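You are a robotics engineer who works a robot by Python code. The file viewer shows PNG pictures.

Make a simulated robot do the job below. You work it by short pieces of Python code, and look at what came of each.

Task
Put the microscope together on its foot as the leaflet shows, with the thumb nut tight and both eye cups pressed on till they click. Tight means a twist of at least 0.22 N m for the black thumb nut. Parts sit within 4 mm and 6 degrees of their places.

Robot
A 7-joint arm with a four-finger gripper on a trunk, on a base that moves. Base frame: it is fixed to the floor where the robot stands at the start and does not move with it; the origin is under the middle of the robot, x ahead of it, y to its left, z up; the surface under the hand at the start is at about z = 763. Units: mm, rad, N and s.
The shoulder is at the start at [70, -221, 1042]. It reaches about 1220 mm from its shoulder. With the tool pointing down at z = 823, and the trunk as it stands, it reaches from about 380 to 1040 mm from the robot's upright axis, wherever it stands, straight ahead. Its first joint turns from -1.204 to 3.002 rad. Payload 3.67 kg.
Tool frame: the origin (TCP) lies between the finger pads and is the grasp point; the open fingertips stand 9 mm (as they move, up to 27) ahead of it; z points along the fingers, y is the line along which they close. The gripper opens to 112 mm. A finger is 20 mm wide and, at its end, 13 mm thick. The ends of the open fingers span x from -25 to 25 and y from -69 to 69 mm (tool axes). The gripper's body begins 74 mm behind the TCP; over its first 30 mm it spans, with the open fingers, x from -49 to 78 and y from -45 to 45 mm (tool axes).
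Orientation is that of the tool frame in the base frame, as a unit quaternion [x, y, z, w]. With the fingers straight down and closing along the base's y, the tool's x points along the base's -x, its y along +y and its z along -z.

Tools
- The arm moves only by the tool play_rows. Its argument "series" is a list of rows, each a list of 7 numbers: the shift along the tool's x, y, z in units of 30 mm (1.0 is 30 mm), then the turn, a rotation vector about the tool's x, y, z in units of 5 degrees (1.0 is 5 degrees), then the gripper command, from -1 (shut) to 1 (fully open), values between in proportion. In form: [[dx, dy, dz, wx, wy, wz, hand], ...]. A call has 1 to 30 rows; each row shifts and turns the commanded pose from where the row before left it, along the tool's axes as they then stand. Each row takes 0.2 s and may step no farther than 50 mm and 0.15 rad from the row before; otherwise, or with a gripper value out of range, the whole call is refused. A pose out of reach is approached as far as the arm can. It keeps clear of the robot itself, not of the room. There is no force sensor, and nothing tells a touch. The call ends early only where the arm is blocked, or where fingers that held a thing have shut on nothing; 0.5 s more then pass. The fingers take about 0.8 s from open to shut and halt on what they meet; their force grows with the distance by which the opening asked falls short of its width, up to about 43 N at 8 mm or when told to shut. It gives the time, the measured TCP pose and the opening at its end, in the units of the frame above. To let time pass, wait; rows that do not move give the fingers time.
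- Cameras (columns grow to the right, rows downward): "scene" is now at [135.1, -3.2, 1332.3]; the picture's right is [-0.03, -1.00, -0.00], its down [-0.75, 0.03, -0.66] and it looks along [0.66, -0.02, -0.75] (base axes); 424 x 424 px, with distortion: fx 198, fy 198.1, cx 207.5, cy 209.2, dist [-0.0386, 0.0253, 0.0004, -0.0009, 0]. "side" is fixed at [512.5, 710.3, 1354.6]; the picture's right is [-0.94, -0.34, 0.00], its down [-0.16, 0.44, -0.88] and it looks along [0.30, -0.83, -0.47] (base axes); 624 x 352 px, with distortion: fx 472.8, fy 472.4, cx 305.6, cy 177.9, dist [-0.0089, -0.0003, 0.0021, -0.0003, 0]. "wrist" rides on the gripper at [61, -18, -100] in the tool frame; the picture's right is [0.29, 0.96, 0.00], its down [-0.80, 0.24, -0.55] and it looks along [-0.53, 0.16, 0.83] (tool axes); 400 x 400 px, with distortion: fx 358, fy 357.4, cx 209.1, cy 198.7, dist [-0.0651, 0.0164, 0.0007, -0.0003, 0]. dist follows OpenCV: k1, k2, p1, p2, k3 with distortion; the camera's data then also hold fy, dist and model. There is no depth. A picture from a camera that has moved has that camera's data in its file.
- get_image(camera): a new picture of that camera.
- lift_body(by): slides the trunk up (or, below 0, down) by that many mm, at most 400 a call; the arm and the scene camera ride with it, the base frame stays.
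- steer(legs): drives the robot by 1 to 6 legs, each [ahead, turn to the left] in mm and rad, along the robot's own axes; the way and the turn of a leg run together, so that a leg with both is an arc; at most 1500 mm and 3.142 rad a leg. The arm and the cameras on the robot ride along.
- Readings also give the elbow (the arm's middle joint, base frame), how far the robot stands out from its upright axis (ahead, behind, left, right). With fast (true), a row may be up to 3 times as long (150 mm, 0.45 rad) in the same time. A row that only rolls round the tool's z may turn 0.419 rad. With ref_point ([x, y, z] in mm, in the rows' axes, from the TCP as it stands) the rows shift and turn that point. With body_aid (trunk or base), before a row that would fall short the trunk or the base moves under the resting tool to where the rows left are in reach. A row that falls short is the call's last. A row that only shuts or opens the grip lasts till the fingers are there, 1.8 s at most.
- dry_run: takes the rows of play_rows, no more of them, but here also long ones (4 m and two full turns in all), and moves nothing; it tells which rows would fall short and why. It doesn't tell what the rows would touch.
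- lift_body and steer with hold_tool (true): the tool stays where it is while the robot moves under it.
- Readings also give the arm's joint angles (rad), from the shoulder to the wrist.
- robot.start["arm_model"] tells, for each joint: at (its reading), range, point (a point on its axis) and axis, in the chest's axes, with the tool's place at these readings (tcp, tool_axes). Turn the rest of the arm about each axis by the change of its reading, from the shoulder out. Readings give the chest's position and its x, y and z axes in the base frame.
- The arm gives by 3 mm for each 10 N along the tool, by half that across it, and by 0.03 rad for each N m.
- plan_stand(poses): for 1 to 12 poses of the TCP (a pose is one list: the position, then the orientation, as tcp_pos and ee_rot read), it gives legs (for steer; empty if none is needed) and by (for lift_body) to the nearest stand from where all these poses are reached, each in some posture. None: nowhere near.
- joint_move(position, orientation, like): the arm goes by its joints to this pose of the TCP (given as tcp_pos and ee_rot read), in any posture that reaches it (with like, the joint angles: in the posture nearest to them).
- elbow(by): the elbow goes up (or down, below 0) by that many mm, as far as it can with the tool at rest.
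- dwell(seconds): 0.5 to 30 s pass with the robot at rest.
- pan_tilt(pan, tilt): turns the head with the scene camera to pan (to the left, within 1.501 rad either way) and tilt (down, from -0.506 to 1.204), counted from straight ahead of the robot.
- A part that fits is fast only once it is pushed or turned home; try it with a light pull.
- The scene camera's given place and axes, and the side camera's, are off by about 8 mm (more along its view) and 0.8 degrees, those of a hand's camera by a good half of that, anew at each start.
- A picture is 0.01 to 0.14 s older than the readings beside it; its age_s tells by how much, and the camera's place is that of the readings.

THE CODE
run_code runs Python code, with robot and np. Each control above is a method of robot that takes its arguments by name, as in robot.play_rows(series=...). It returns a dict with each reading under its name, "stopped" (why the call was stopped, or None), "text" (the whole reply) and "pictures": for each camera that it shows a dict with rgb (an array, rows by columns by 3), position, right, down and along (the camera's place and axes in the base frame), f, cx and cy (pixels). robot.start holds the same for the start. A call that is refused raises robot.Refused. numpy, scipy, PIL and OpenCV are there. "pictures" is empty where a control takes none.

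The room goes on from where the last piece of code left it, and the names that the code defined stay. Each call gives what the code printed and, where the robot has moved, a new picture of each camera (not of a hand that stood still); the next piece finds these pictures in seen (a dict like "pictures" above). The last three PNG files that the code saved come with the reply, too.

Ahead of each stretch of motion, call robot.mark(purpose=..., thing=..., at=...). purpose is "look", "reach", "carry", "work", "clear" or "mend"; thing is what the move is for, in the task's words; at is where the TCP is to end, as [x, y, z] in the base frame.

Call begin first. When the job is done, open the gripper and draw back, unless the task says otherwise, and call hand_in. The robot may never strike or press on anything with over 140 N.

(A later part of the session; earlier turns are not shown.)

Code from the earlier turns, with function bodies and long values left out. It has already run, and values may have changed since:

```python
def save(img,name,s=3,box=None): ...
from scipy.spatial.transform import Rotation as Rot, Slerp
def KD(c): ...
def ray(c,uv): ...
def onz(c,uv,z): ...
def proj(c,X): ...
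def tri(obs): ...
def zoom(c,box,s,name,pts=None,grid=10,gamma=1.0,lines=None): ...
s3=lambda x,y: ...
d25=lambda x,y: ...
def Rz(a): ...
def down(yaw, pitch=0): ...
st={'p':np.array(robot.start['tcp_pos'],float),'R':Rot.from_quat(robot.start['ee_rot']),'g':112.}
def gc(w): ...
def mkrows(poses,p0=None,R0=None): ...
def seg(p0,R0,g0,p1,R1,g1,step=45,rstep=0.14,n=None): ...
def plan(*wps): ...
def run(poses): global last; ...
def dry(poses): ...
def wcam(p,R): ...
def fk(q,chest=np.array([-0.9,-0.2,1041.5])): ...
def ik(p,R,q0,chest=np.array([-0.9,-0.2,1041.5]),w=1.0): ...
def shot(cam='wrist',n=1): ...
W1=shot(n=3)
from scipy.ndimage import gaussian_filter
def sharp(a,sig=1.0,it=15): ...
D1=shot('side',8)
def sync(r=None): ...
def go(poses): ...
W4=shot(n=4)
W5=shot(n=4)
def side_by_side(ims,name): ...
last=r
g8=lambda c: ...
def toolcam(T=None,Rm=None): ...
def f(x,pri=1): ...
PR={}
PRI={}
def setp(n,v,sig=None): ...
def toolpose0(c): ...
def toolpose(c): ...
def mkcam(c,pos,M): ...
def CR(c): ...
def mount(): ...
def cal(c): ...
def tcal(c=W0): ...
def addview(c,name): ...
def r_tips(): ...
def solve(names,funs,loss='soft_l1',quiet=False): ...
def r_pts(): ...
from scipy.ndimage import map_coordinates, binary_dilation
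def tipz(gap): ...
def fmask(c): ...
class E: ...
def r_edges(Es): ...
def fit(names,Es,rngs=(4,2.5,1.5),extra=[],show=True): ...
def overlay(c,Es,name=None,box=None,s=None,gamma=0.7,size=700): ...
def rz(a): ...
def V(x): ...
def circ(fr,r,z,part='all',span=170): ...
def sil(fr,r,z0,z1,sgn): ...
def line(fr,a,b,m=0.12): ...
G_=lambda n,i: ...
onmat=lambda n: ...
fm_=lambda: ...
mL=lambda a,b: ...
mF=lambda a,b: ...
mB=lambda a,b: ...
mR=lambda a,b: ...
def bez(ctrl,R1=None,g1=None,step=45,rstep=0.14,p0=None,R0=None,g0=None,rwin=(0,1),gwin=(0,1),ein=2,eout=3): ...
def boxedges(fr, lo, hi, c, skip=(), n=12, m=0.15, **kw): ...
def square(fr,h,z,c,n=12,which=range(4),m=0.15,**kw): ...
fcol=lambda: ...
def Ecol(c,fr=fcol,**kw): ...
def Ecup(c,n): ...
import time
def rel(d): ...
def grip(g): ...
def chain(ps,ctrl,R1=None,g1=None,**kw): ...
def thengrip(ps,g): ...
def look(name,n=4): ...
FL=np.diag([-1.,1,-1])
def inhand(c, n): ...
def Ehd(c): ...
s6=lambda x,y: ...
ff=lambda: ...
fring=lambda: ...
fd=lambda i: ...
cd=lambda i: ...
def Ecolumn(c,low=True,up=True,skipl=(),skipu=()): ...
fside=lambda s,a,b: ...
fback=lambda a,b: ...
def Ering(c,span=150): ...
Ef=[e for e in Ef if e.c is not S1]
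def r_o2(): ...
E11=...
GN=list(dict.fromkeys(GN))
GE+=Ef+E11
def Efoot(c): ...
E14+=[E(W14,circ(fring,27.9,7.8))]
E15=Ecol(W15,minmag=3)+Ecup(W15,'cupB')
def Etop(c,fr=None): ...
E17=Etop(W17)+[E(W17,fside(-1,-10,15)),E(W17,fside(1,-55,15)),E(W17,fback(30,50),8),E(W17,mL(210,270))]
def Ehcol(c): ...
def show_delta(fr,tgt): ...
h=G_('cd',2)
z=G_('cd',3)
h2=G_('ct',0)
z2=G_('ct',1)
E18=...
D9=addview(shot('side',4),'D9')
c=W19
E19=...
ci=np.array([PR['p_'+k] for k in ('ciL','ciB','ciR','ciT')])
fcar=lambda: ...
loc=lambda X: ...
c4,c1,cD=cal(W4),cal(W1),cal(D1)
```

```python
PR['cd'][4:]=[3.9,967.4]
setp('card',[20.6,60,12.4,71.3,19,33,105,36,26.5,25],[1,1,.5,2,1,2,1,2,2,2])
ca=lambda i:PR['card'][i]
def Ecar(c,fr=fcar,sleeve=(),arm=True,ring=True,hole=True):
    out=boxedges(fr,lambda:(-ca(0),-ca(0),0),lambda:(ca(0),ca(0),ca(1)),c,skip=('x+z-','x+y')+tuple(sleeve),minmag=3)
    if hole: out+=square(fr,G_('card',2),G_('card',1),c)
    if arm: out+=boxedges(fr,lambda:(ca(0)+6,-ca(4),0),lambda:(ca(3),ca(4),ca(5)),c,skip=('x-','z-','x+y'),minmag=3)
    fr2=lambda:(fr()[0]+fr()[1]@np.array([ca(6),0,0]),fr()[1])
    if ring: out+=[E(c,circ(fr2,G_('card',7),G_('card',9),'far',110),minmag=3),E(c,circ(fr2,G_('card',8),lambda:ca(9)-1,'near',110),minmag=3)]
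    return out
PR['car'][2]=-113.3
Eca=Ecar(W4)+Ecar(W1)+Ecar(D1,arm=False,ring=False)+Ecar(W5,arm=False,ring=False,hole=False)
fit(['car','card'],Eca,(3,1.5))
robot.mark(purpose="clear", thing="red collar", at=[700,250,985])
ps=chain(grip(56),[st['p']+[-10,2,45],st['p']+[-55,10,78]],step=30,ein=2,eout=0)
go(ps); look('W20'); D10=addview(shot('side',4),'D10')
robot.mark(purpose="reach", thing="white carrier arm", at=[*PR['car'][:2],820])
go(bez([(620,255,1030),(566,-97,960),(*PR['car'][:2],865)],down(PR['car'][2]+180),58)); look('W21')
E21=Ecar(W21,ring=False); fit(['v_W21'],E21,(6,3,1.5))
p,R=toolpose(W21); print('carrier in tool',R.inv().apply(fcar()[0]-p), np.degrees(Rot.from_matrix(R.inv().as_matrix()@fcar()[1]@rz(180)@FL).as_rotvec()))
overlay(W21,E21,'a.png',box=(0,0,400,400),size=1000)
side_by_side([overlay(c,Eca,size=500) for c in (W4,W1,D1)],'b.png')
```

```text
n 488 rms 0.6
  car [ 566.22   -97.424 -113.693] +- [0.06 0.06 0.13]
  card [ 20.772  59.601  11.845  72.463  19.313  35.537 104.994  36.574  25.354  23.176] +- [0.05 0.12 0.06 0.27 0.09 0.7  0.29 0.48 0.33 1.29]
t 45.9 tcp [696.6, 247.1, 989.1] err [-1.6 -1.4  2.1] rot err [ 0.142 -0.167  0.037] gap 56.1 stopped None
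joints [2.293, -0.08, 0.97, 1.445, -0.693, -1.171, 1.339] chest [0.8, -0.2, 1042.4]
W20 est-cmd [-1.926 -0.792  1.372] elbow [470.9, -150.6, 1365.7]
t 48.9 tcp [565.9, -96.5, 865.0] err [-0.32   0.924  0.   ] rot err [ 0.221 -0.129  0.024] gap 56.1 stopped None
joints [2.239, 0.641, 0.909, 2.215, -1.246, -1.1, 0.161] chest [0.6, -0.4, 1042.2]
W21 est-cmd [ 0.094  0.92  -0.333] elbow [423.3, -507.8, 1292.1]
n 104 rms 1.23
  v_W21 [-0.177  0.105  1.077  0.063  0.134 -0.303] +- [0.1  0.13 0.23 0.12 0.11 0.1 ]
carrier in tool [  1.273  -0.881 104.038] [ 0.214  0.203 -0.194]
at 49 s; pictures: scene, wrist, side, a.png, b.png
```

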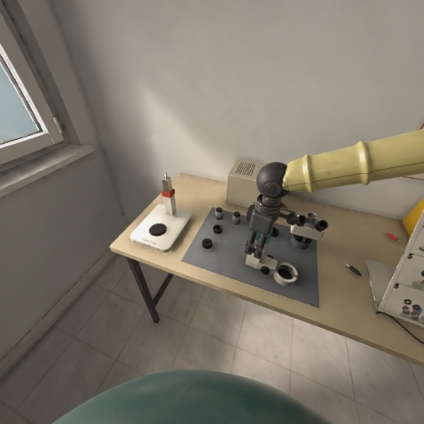

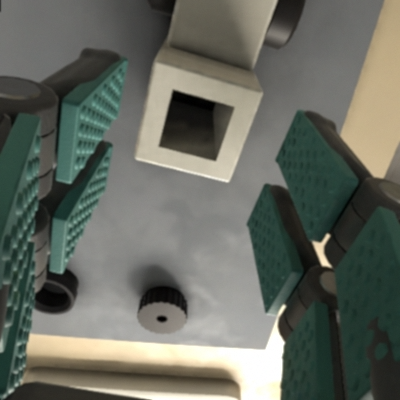

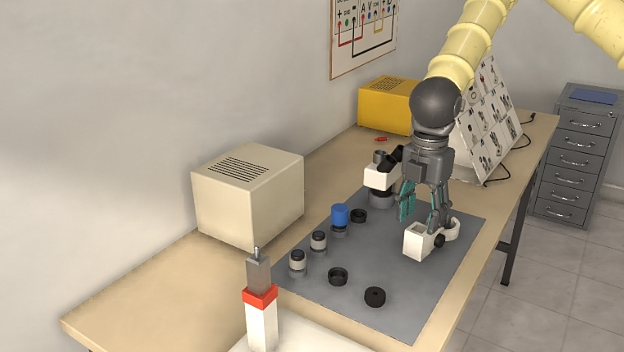

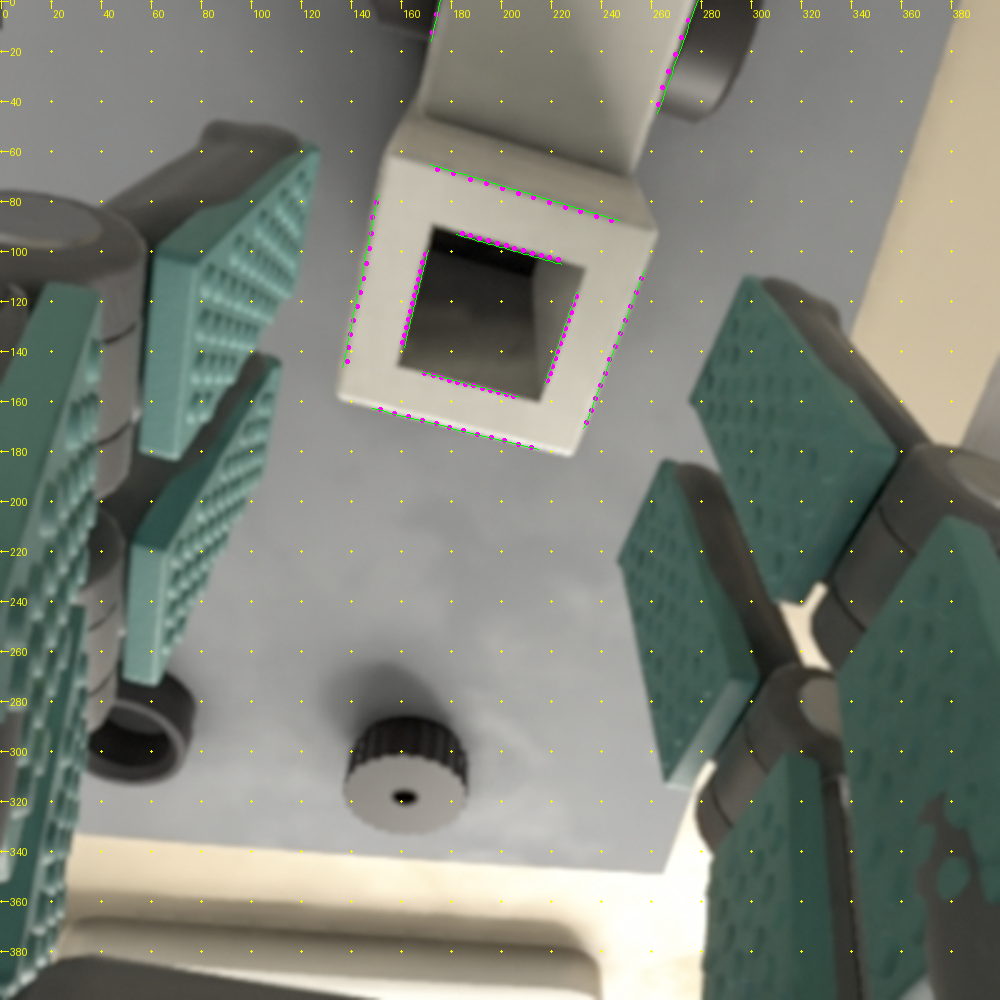

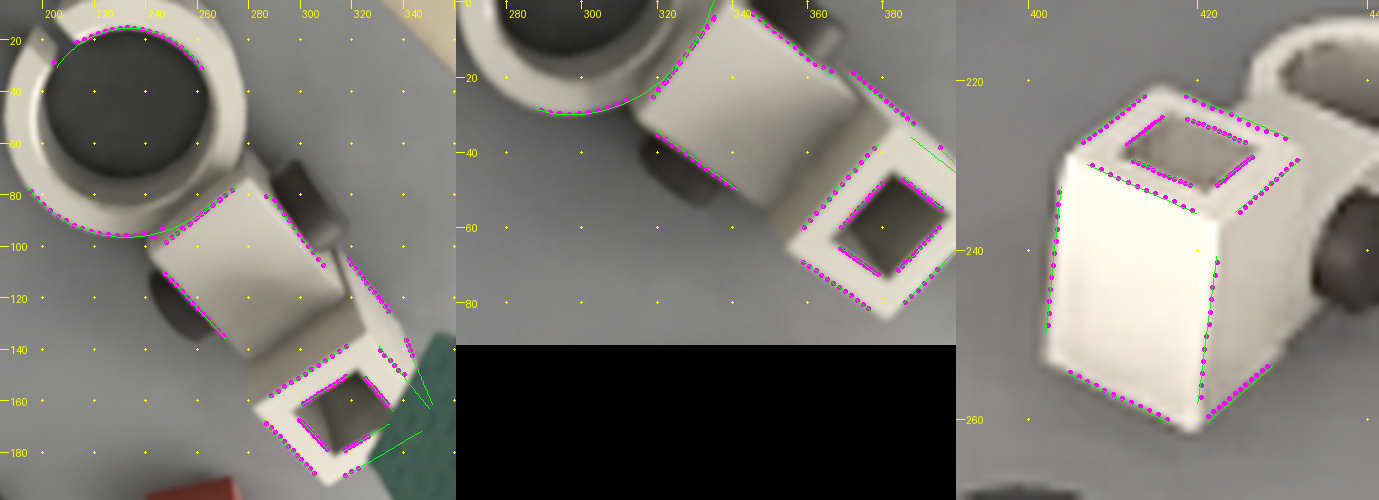

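```python
import inspect
def measure(s,rng=3):
    cc=cal(s.c); t=s.t0
    u=proj(cc,s.fun(t,cc)); u2=proj(cc,s.fun(t+1e-3,cc)); T=u2-u; T/=np.linalg.norm(T,axis=1)[:,None]+1e-12; N=np.c_[T[:,1],-T[:,0]]
    if 'lin' not in s.c: s.c['lin']=(np.asarray(s.c['rgb'],float)/255)**2.2
    img=s.c['lin'];H,Wd=img.shape[:2]; d=np.arange(-rng-1,rng+1.01,0.25); fm=fmask(s.c)
    pr=0
    for k in (-1,0,1):
        X=u[:,None,:]+d[None,:,None]*N[:,None,:]+k*T[:,None,:]
        pr=pr+np.stack([map_coordinates(img[...,j],[X[...,1],X[...,0]],order=1,mode='nearest') for j in range(3)],-1)/3
    G=gaussian_filter(pr,(0,2.4,0),order=(0,1,0),mode='nearest')*4
    G=G*(255/2.2*np.maximum(pr.mean((1,2)),1e-3)**(1/2.2-1))[:,None,None]
    mag=np.linalg.norm(G,axis=2)/1.73 if s.pol==0 else s.pol*G.mean(2)
    tt=[];uv=[];nn=[]
    for i in range(len(t)):
        x,y=u[i]
        if not(3<x<Wd-4 and 3<y<H-4): continue
        if fm is not None and fm[int(round(y)),int(round(x))]: continue
        if s.excl and s.excl(x,y): continue
        m=mag[i]; pk=[j for j in range(4,len(d)-4) if m[j]>=m[j-1] and m[j]>m[j+1] and m[j]>s.minmag]
        if not pk: continue
        j=max(pk,key=lambda j:m[j]*np.exp(-0.5*(d[j]/rng)**2))
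        off=d[j]+0.25*0.5*(m[j-1]-m[j+1])/(m[j-1]-2*m[j]+m[j+1])
        tt.append(t[i]);uv.append(u[i]+off*N[i]);nn.append(N[i])
    s.t,s.uv,s.N=np.array(tt),np.array(uv),np.array(nn)
E.measure=measure
def Enut(c): return [E(c,circ(onmat('nut'),G_('nut',2),G_('nut',3),'far',170)),E(c,circ(onmat('nut'),G_('nut',2),0,'near',130))]
E21+=Enut(W21)+[E(W21,mL(10,200)),E(W21,mF(180,290))]
GE+=E15+E17+E18+E19+Eca+E21+E14
GN+=['v_W14','v_W15','v_W17','v_W18','v_W19','v_W21','ct','car','card']
t0=time.time(); fit(GN,GE,(2.5,),[r_pts,r_tips,r_o2]); print(time.time()-t0)
p,R=toolpose(W21); d=R.inv().apply(fcar()[0]-p); print('carrier in tool',d)
```

```text
n 3491 rms 0.91
  matz [761.838] +- [0.56]
  mat [537.941 148.486 -13.681 310.725 440.907] +- [0.36 0.28 0.06 0.35 0.39]
  disc [635.397 -29.73   27.967   7.952] +- [0.33 0.26 0.1  0.22]
  nut [617.201  68.263  17.635  18.977] +- [0.29 0.23 0.1  0.24]
  col [668.766 -91.399  42.843  18.43   19.864  12.259] +- [0.3  0.23 0.15 0.04 0.12 0.03]
  cupA [695.288  35.656] +- [0.32 0.23]
  cupB [ 710.026 -182.537] +- [0.37 0.3 ]
  cupd [18.911 17.504 17.382] +- [0.13 0.2  0.12]
  v_W6 [ 0.489  0.482  0.567  0.07  -0.096 -0.007] +- [0.36 0.38 0.43 0.11 0.09 0.09]
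  v_W7 [ 1.195 -0.414  1.128  0.04  -0.004  0.019] +- [0.31 0.3  0.35 0.11 0.1  0.09]
  v_W8 [ 1.24   0.727  0.123 -0.002 -0.071  0.145] +- [0.29 0.27 0.31 0.1  0.08 0.11]
  tipz [19.46  17.16   8.85  22.898] +- [0.44 0.43 0.39 0.45]
  tipg [ 0.027 24.922  5.164] +- [0.17 0.11 0.06]
  mount [-6.589  5.613 10.493 -0.594  0.257 -0.033] +- [0.23 0.13 0.51 0.04 0.05 0.04]
  side [ 2.745  5.05   0.44   0.193 -0.34   0.557] +- [1.04 1.06 1.07 0.06 0.07 0.06]
  scene [-1.272 -3.116 12.065  0.561  0.205 -1.172] +- [6.13 5.62 2.1  0.43 0.44 0.18]
  v_W0 [-0.419 -0.254  1.277  0.057  0.071 -0.067] +- [0.5  0.49 0.46 0.07 0.07 0.07]
  v_W1 [-0.166  0.639 -0.742  0.063 -0.044 -0.051] +- [0.43 0.45 0.44 0.07 0.07 0.06]
  v_W4 [-1.001  0.252 -0.13   0.012 -0.07  -0.022] +- [0.33 0.35 0.32 0.08 0.07 0.06]
  v_W5 [ 0.284 -1.007  0.156  0.477 -0.108 -0.095] +- [0.26 0.31 0.32 0.08 0.07 0.05]
  disc2 [635.94 -29.91] +- [0.33 0.25]
  foot [755.057 238.418 -13.381] +- [0.34 0.23 0.08]
  fd [775.06   85.313  40.183 105.374  28.683  34.396   0.971 195.   ] +- [ 0.61  0.14  0.17  0.2   0.12  0.09  0.59 20.  ]
  cd [ 16.668 872.539  12.147 946.222   3.    965.   ] +- [ 0.04  0.57  0.04  0.58 10.   10.  ]
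  v_W10 [-0.439  0.002 -1.64  -0.104  0.081 -0.024] +- [0.28 0.27 0.24 0.08 0.08 0.08]
  v_W11 [-0.188 -0.414  0.107 -0.101  0.173 -0.066] +- [0.26 0.26 0.34 0.09 0.09 0.08]
  v_W14 [-1.209 -0.209 -1.094 -0.009 -0.036 -0.082] +- [0.28 0.27 0.33 0.09 0.09 0.08]
  v_W15 [ 0.12   0.075  0.427 -0.119 -0.072 -0.067] +- [0.25 0.27 0.28 0.09 0.11 0.09]
  v_W17 [-0.208  0.325  0.084 -0.177  0.12   0.184] +- [0.27 0.25 0.38 0.05 0.07 0.1 ]
  v_W18 [ 0.226  0.009 -0.24  -0.013  0.223  0.152] +- [0.28 0.24 0.33 0.05 0.09 0.1 ]
  v_W19 [-0.003 -0.414 -0.862 -0.109  0.054  0.04 ] +- [0.26 0.24 0.26 0.04 0.07 0.09]
  v_W21 [ 0.078  0.19   0.894 -0.085  0.133 -0.193] +- [0.27 0.29 0.3  0.07 0.07 0.06]
  ct [  9.092 949.246] +- [0.04 0.58]
  car [ 566.482  -97.509 -113.457] +- [0.28 0.23 0.1 ]
  card [ 20.51   59.319  12.343  71.899  18.898  34.674 104.27   36.     26.402  22.602] +- [0.05 0.21 0.04 0.24 0.08 0.49 0.3  0.49 0.3  1.34]
41.84953951835632
carrier in tool [  1.181  -0.843 103.72 ]
at 49 s; pictures: none, as the robot has not moved
```

```python
PR['cd'][4:]=[3.9,967.4]; PRI['cd']=(PR['cd'].copy(),np.ones(6)*10)
ps=bez([rel([0.6,-0.85,20]),rel([0.6,-0.85,45.5])],None,52,step=18,ein=1,eout=2)
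go(thengrip(ps,32)); look('W22')
setp('hcar',[0.6,0,58.5,180,0,0],[5,.3,5,1,.3,2])
def Ehcar(c):
    fr=inhand(c,'hcar')
    return square(fr,G_('card',2),G_('card',1),c)+square(fr,G_('card',0),G_('card',1),c,which=[0,2])+[E(c,line(fr,(lambda s=s:(24,s*ca(4),ca(5))),(lambda s=s:(50,s*ca(4),ca(5)))),12) for s in (-1,1)]+[E(c,line(fr,lambda:(ca(0)+.5,-ca(4),ca(5)),lambda:(ca(0)+.5,ca(4),ca(5))),12)]
Eh=Ehcar(W22); fit(['hcar'],Eh,(6,3,1.5))
show_delta(inhand(W22,'hcar'),fcar)
overlay(W22,Eh,'a.png',box=(0,0,400,400),size=1000)
```

```text
t 50.7 tcp [567.3, -97.1, 819.6] err [0.543 1.215 0.1  ] rot err [0.225 0.284 0.12 ] gap 42.0 stopped None
joints [2.175, 0.621, 0.873, 2.217, -1.33, -1.045, 0.199] chest [0.2, -1.1, 1042.0]
W22 est-cmd [ 0.641  1.865 -0.097] elbow [444.9, -501.2, 1272.0]
n 103 rms 1.06
  hcar [  2.506  -0.152  56.727 180.446   0.206   1.201] +- [0.18 0.19 0.13 0.15 0.19 0.16]
part [566.282 -98.592 762.672] target [566.482 -97.509 761.838] delta [ 0.2    1.084 -0.834] rot (deg, base) [ 0.965 -0.549 -0.285]
at 51 s; pictures: scene, wrist, side, a.png
```

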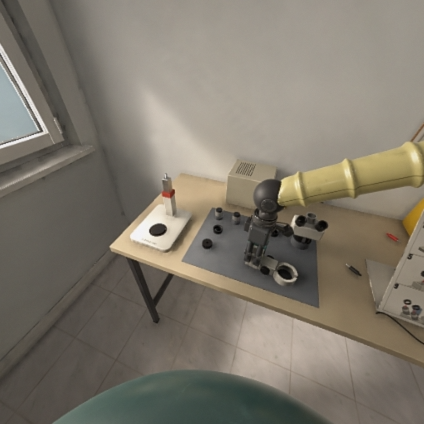

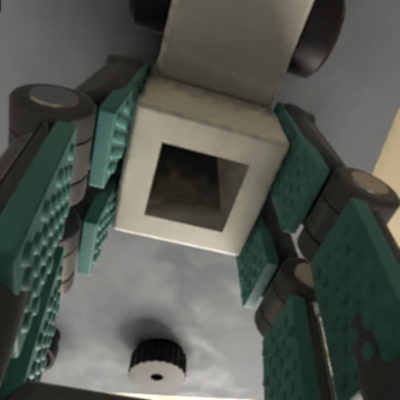

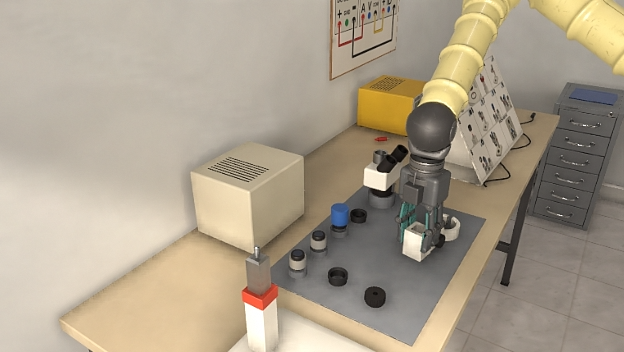

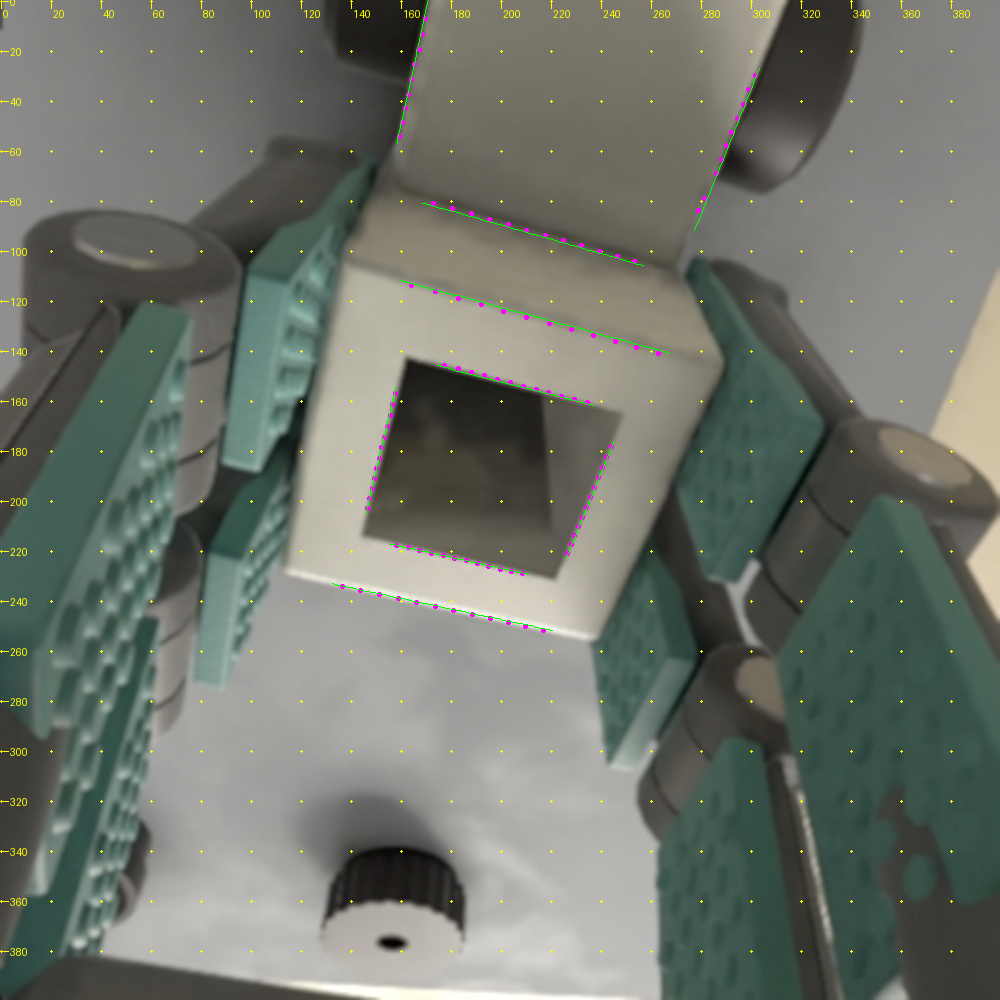

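```python
E22=square(fcar,G_('card',2),G_('card',1),W22)+Enut(W22)[1:]
fit(['v_W22'],E22,(4,2))
def sethand(n,c,fr,sig):
    p,R=toolpose(c); o,M=fr(); L=R.inv().as_matrix()@M; A=FL@L; yaw=np.degrees(np.arctan2(A[1,0],A[0,0]))
    rv=np.degrees(Rot.from_matrix(L@(FL@rz(yaw)).T).as_rotvec()); setp(n,[*R.inv().apply(o-p),yaw,rv[0],rv[1]],sig); print(n,PR[n])
sethand('hcar',W22,fcar,[3,.3,3,.5,.3,3])
robot.mark(purpose="carry", thing="white carrier arm onto the column", at=[755.5,238.4,951])
go(bez([(567,-97,1010),(720,140,1100),(755.5,238.4,1042)],down(PR['foot'][2]),None,step=42,rwin=(0.15,0.95))); look('W23'); D11=addview(shot('side',4),'D11')
side_by_side([overlay(c,Ehcar(c),box=(0,0,400,400),size=750) for c in (W22,W23)],'a.png')
Es=Ecar(D11,fr=inhand(W23,'hcar'))+Ecolumn(D11)
overlay(D11,Es,'b.png',box=(220,160,420,310),size=1300)
```

```text
n 72 rms 0.3
  v_W22 [-0.34  -0.026 -0.498 -0.153 -0.031 -0.213] +- [0.04 0.12 0.18 0.05 0.11 0.06]
hcar [   1.147   -0.119   57.067 -179.623    0.229   -0.03 ]
t 54.5 tcp [753.4, 238.4, 1042.2] err [-2.1  0.   0.2] rot err [-0.027 -0.228 -0.286] gap 42.0 stopped None
joints [2.279, -0.096, 0.962, 1.253, -0.658, -1.309, 1.225] chest [0.8, -0.3, 1041.6]
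W23 est-cmd [-1.735  0.058  0.041] elbow [474.5, -144.1, 1362.4]
at 54 s; pictures: scene, wrist, side, a.png, b.png
```

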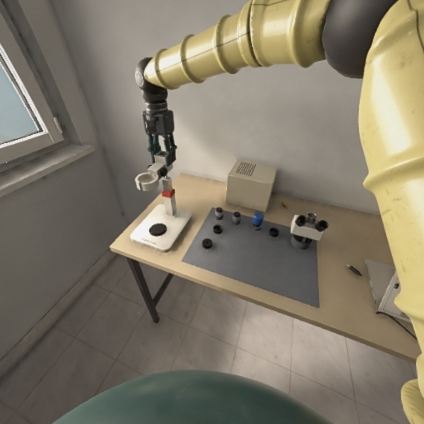

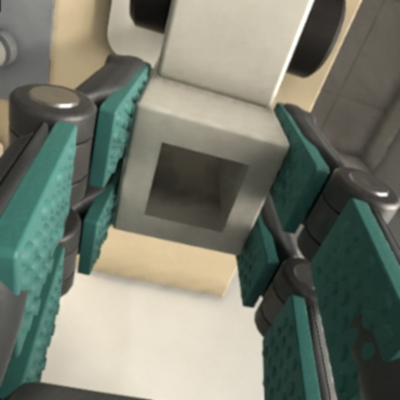

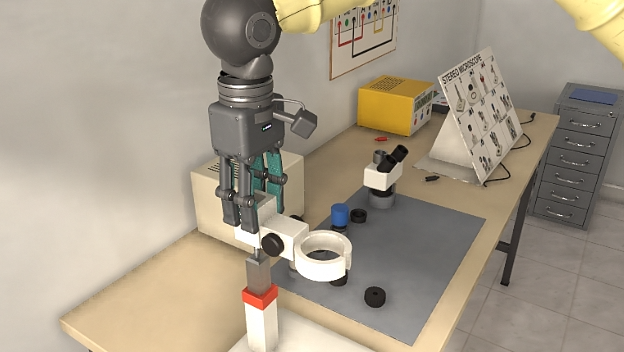

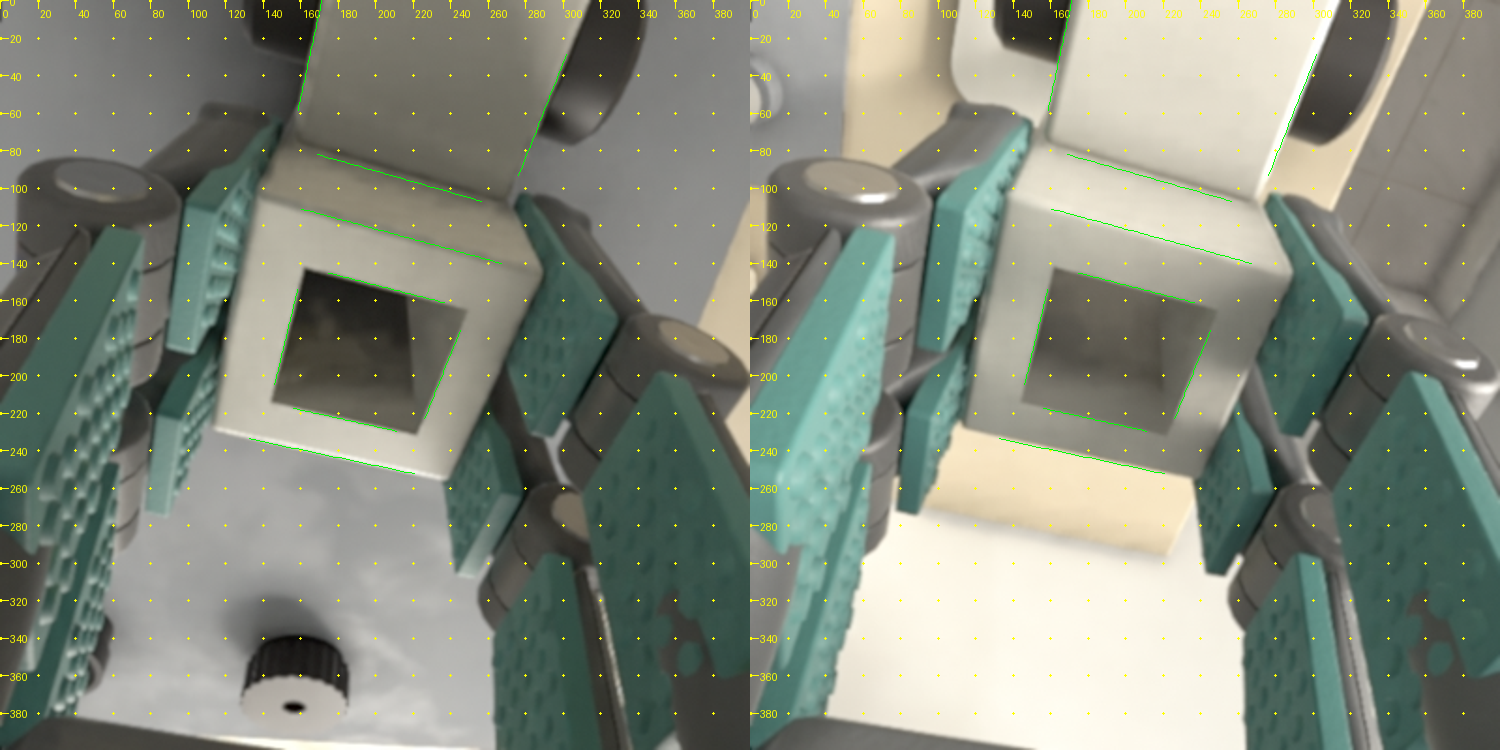

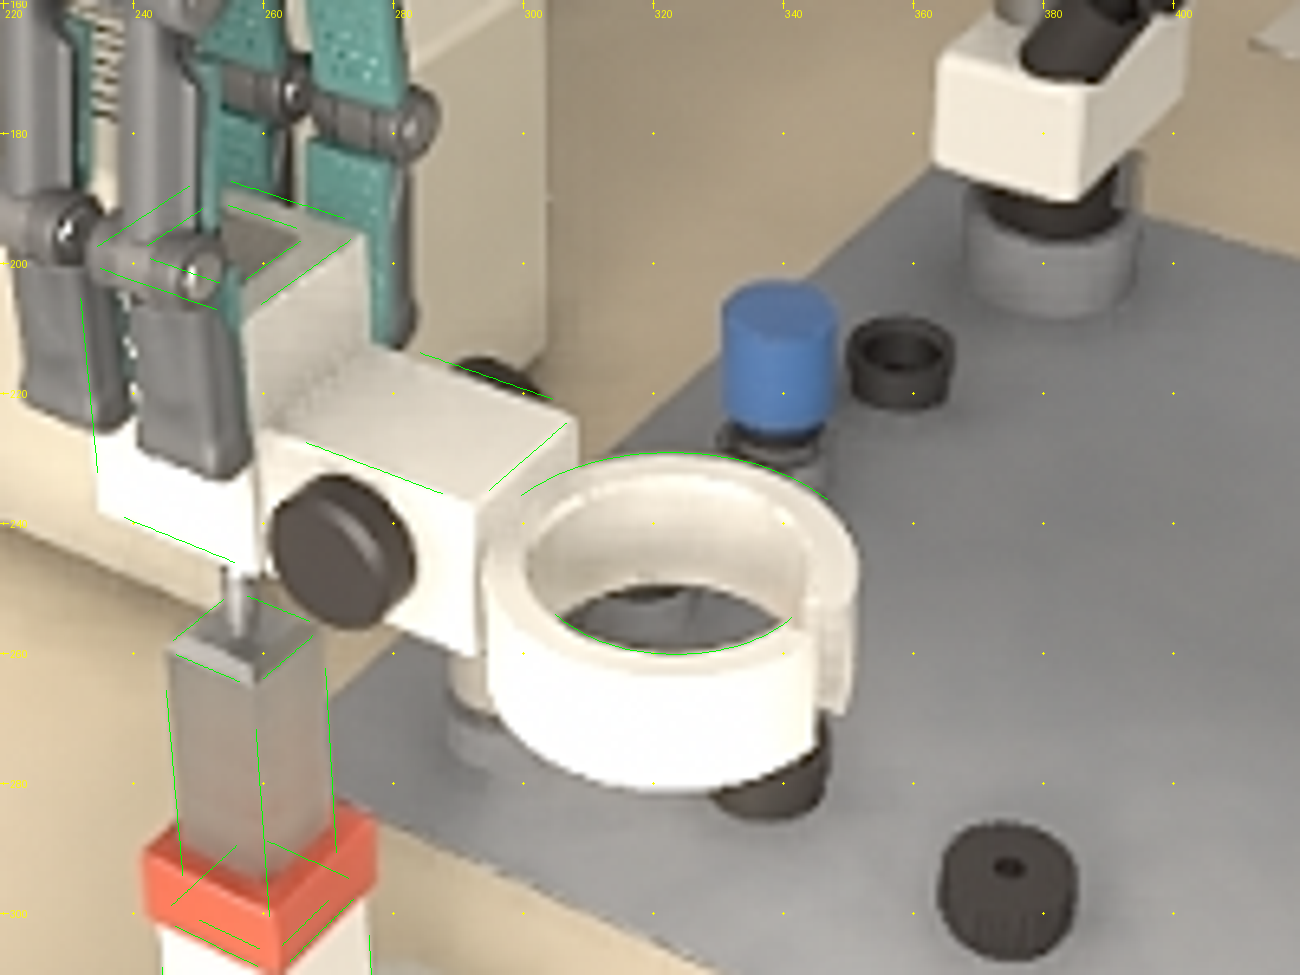

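```python
tgtcar=lambda z:(ff()[0]+[0,0,z],ff()[1]@rz(180))
# table's back-left corner edges as extra references
X=onz(cal(W17),(221.5,304),761); print(X, onz(cal(W18),(221.5,326),761), onz(cal(W23),(222.5,297),761))
def Eref(c): return [E(c,fside(-1,-10,15)),E(c,mL(215,260))]
fit(['v_W23'],Eref(W23),(3,1.5))
d=show_delta(inhand(W23,'hcar'),tgtcar(949.2))
dR=Rot.from_matrix(tgtcar(0)[1]@inhand(W23,'hcar')()[1].T)
def aim(c,fr,tgt,off=(0,0,0),rot=True):
    # commanded TCP pose that brings the held part's frame to tgt (+off), from the state at view c
    p,R=toolpose(c); o,M=fr(); t,N=tgt() if callable(tgt) else tgt
    dR=Rot.from_matrix(N@M.T) if rot else Rot.identity()
    pn=t+np.array(off)+dR.apply(p-o)
    return c['cmd_p']+(pn-p), dR*c['cmd_R']
p1,R1=aim(W23,inhand(W23,'hcar'),tgtcar(953.5)); print(p1-st['p'])
go(bez([[p1[0],p1[1],st['p'][2]-12],p1],R1,step=14,ein=1,eout=2)); look('W24'); D12=addview(shot('side',6),'D12')
fit(['v_W24'],Eref(W24),(3,1.5))
show_delta(inhand(W24,'hcar'),tgtcar(949.2))
Es=Ecar(D12,fr=inhand(W24,'hcar'))+Ecolumn(D12)
overlay(D12,Es,'b.png',box=(220,200,360,310),size=1300)
```

```text
[1123.451  286.966  761.   ] [1121.617  288.673  761.   ] [1124.42   286.345  761.   ]
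n 44 rms 0.8
  v_W23 [-0.101 -0.518 -0.47   0.03   0.03   0.117] +- [0.59 0.43 0.56 0.08 0.12 0.11]
part [752.656 238.066 984.501] target [755.057 238.418 949.2  ] delta [  2.401   0.353 -35.301] rot (deg, base) [ 0.259  0.11  -0.2  ]
[  2.509   0.091 -31.004]
t 55.6 tcp [757.4, 238.9, 1011.6] err [-0.609  0.409  0.604] rot err [-0.004  0.091 -0.085] gap 42.0 stopped None
joints [2.248, -0.096, 0.949, 1.269, -0.672, -1.271, 1.232] chest [0.8, -0.6, 1041.7]
W24 est-cmd [-0.638  0.455  0.184] elbow [484.3, -145.0, 1349.6]
n 45 rms 0.35
  v_W24 [-0.119 -0.46   0.363 -0.144  0.002 -0.085] +- [0.59 0.4  0.55 0.09 0.12 0.11]
part [755.877 238.774 954.481] target [755.057 238.418 949.2  ] delta [-0.821 -0.356 -5.281] rot (deg, base) [ 0.099 -0.258  0.005]
at 56 s; pictures: scene, wrist, side, b.png
```

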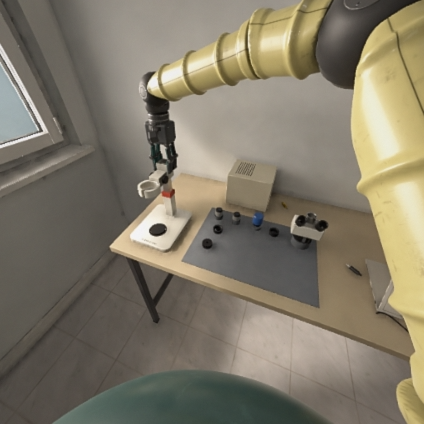

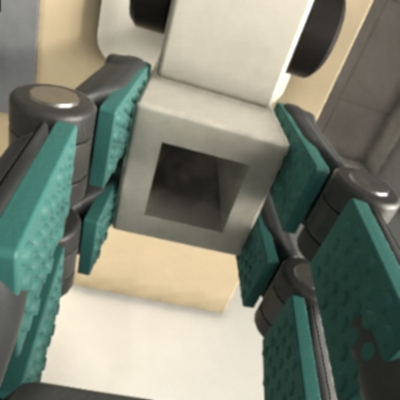

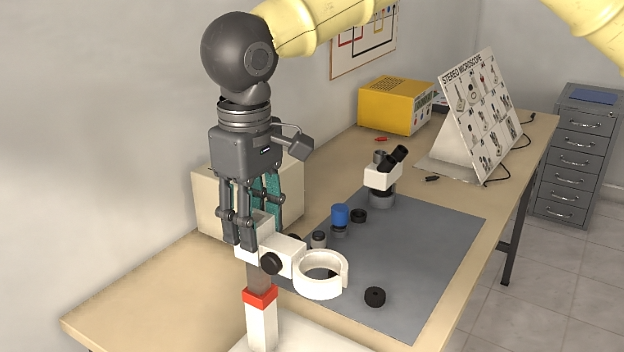

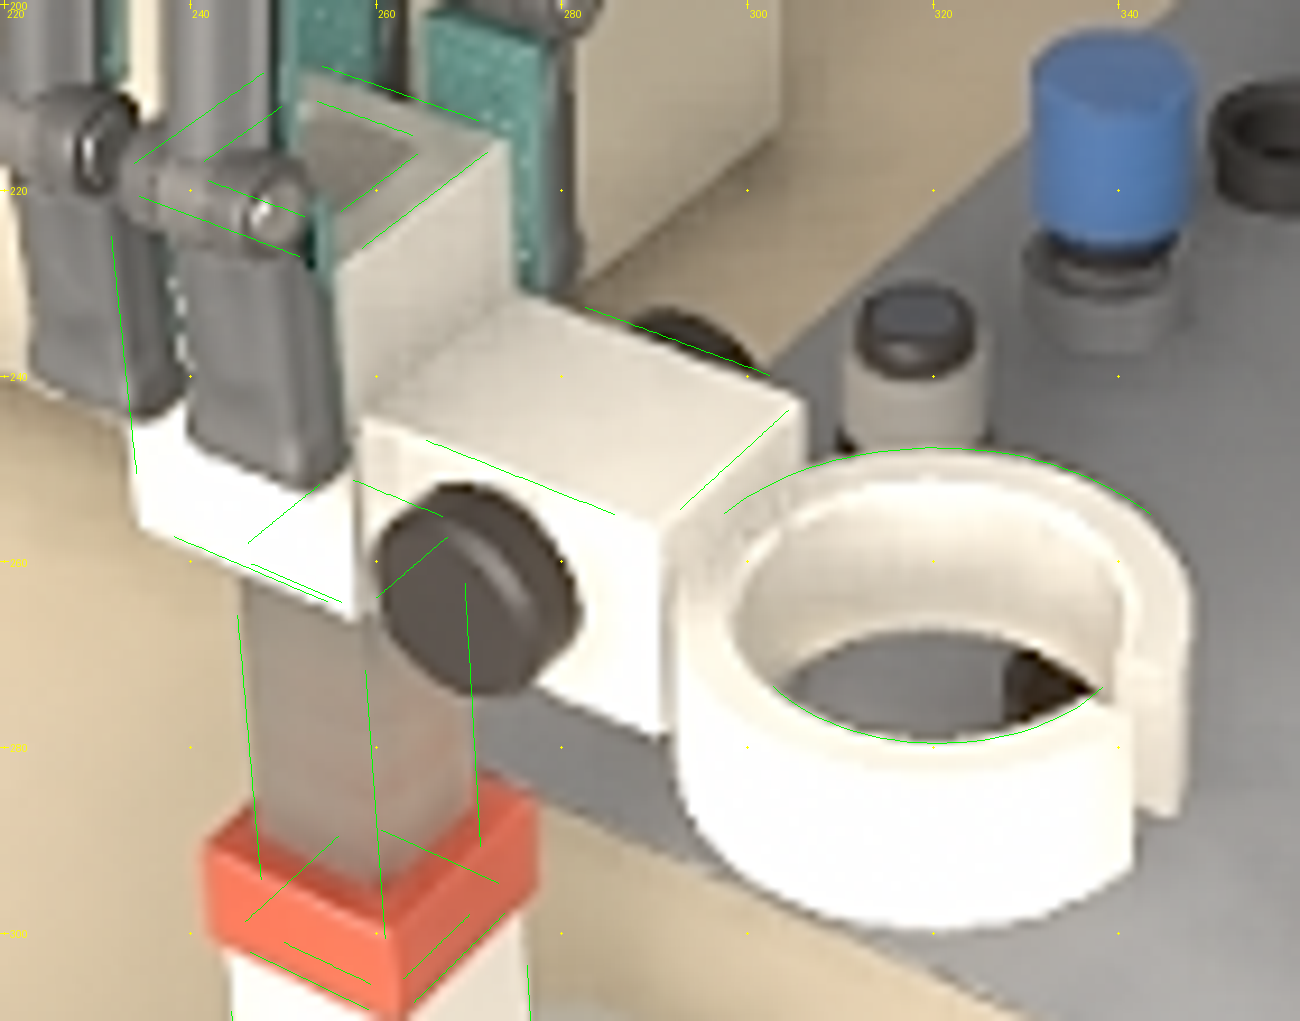

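```python
go(bez([st['p']+[-0.8,-0.35,-2],st['p']+[-0.8,-0.35,-4],st['p']+[-0.8,-0.35,-20]],step=6,ein=1,eout=0))
if last['tcp_pos'][2]-st['p'][2]<4:
    go(bez([st['p']+[0,0,-42.8]],step=12,ein=1,eout=2))
look('W25'); D13=addview(shot('side',6),'D13')
show_delta(inhand(W25,'hcar'),tgtcar(892.5))
overlay(W25,Ehcar(W25)+square(ff,h2,z2,W25)+[E(W25,circ(ff,3,967.4))],'a.png',box=(80,60,330,280),size=1000)
Es=Ecar(D13,fr=lambda:tgtcar(892.5))
overlay(D13,Es,'b.png',box=(220,230,360,340),size=1200)
```

```text
t 56.8 tcp [756.5, 238.8, 991.2] err [-0.709  0.659  0.204] rot err [ 0.009  0.205 -0.085] gap 42.0 stopped None
joints [2.238, -0.101, 0.935, 1.286, -0.675, -1.239, 1.237] chest [0.6, -0.3, 1041.7]
t 58.2 tcp [756.3, 238.9, 951.3] err [-0.909  0.759  3.104] rot err [ 0.096 -0.036 -0.086] gap 42.0 stopped None
joints [2.203, -0.105, 0.915, 1.318, -0.703, -1.182, 1.258] chest [0.4, -0.5, 1041.9]
W25 est-cmd [-1.294  0.451  2.545] elbow [498.5, -140.2, 1330.2]
part [754.651 239.044 893.678] target [755.057 238.418 892.5  ] delta [ 0.406 -0.626 -1.178] rot (deg, base) [-0.068 -0.146 -0.128]
at 58 s; pictures: scene, wrist, side, a.png, b.png
```

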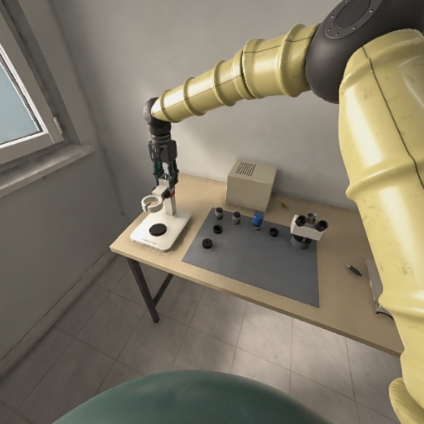

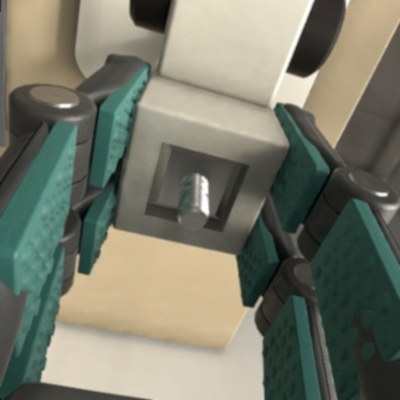

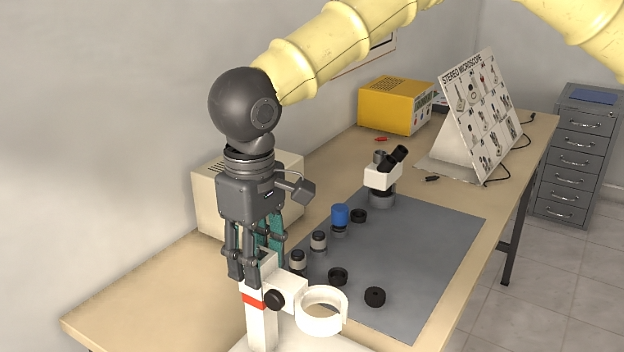

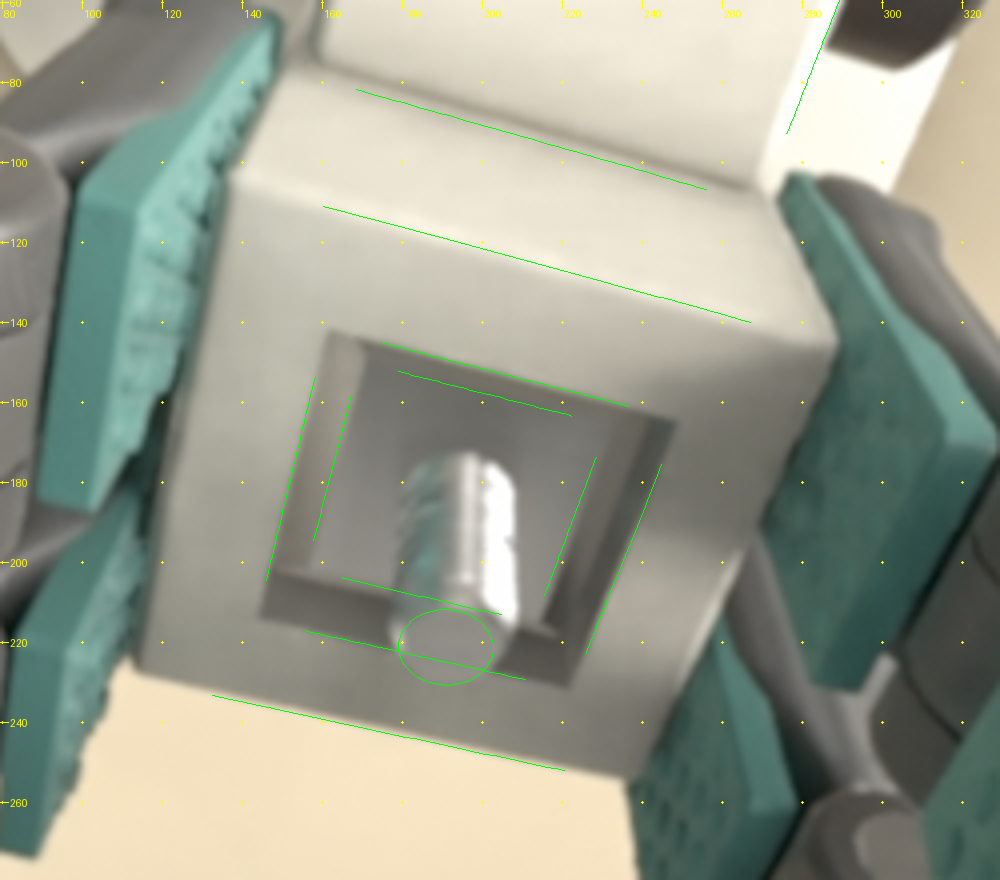

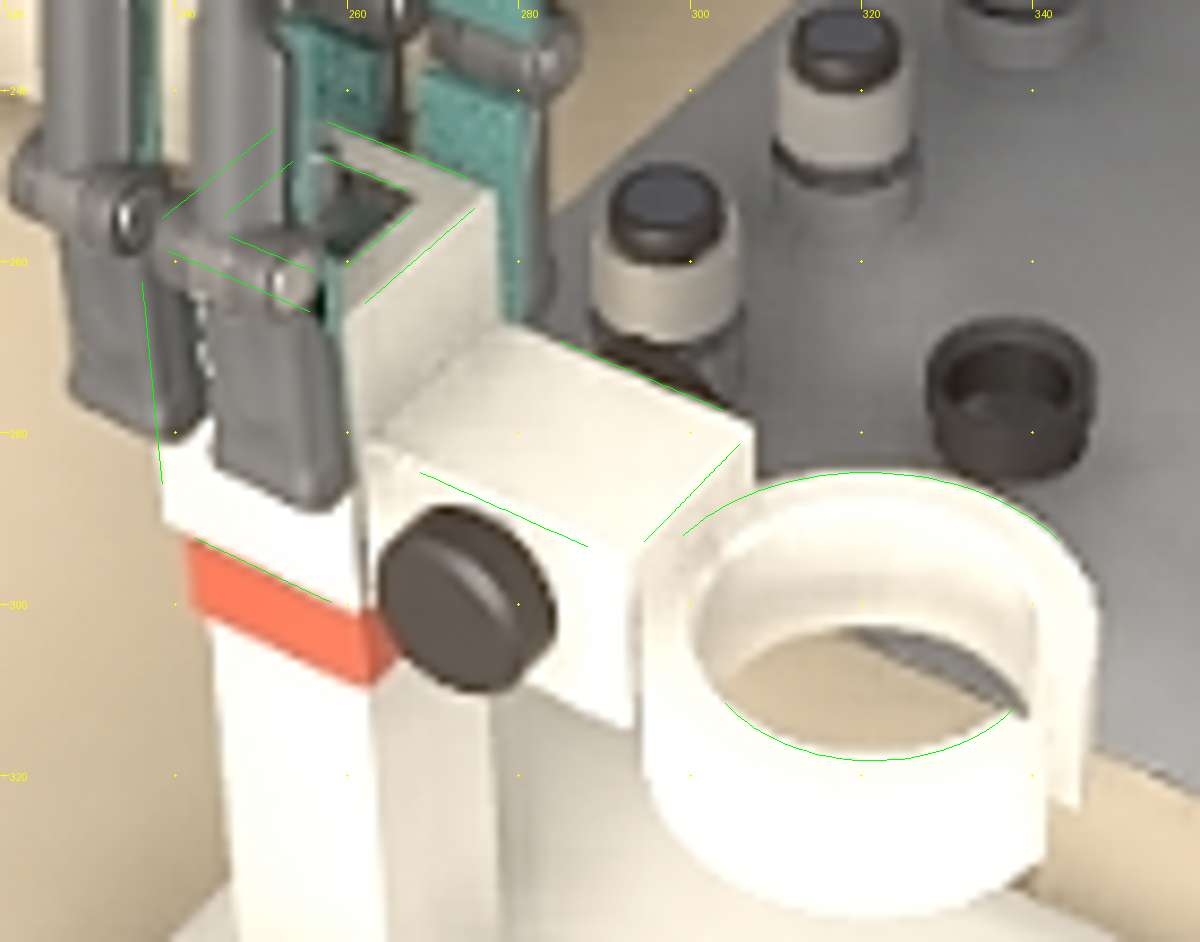

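```python
robot.mark(purpose="clear", thing="white carrier arm", at=[740,238,1015])
ps=chain(grip(56),[st['p']+[0,0,50],st['p']+[-18,0,68]],step=30,ein=2,eout=0)
go(ps); look('W26')
robot.mark(purpose="reach", thing="black thumb nut", at=[*PR['nut'][:2],794.6])
go(bez([(680,190,1060),(617,68,950),(*PR['nut'][:2],822)],down(85),52,rwin=(0.05,0.95))); look('W27'); D14=addview(shot('side',6),'D14')
E27=Enut(W27)+[E(W27,circ(onmat('nut'),3.6,G_('nut',3)),12),E(W27,mL(40,120))]; fit(['v_W27'],E27,(6,3,1.5))
p,R=toolpose(W27); print('nut in tool',R.inv().apply(onmat('nut')()[0]-p))
side_by_side([overlay(W27,E27,box=(0,0,400,400),size=750),overlay(W26,Ecar(W26,fr=lambda:tgtcar(893.3)),box=(0,0,400,400),size=750)],'a.png')
overlay(D14,Ecar(D14,fr=lambda:tgtcar(893.3)),'b.png',box=(220,230,360,340),size=1000)
```

```text
t 59.9 tcp [737.7, 237.4, 1017.9] err [-1.509 -0.741  1.704] rot err [ 0.069 -0.264 -0.086] gap 55.7 stopped None
joints [2.279, -0.08, 0.956, 1.332, -0.668, -1.248, 1.262] chest [-0.1, 0.3, 1042.3]
W26 est-cmd [-1.542 -1.025  0.644] elbow [474.8, -153.7, 1362.5]
t 63.6 tcp [615.2, 70.8, 822.3] err [-2.001  2.537  0.3  ] rot err [ 0.162 -0.007  0.056] gap 52.9 stopped None
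joints [2.07, 0.304, 1.019, 1.962, -1.225, -1.061, -0.052] chest [-1.0, -0.3, 1041.1]
W27 est-cmd [-1.587  2.726 -0.534] elbow [523.6, -348.7, 1265.5]
n 74 rms 1.02
  v_W27 [ 1.213 -0.412 -0.883  0.463 -0.049 -0.107] +- [0.12 0.13 0.23 0.09 0.11 0.11]
nut in tool [ 2.945 -0.656 58.714]
at 64 s; pictures: scene, wrist, side, a.png, b.png
```

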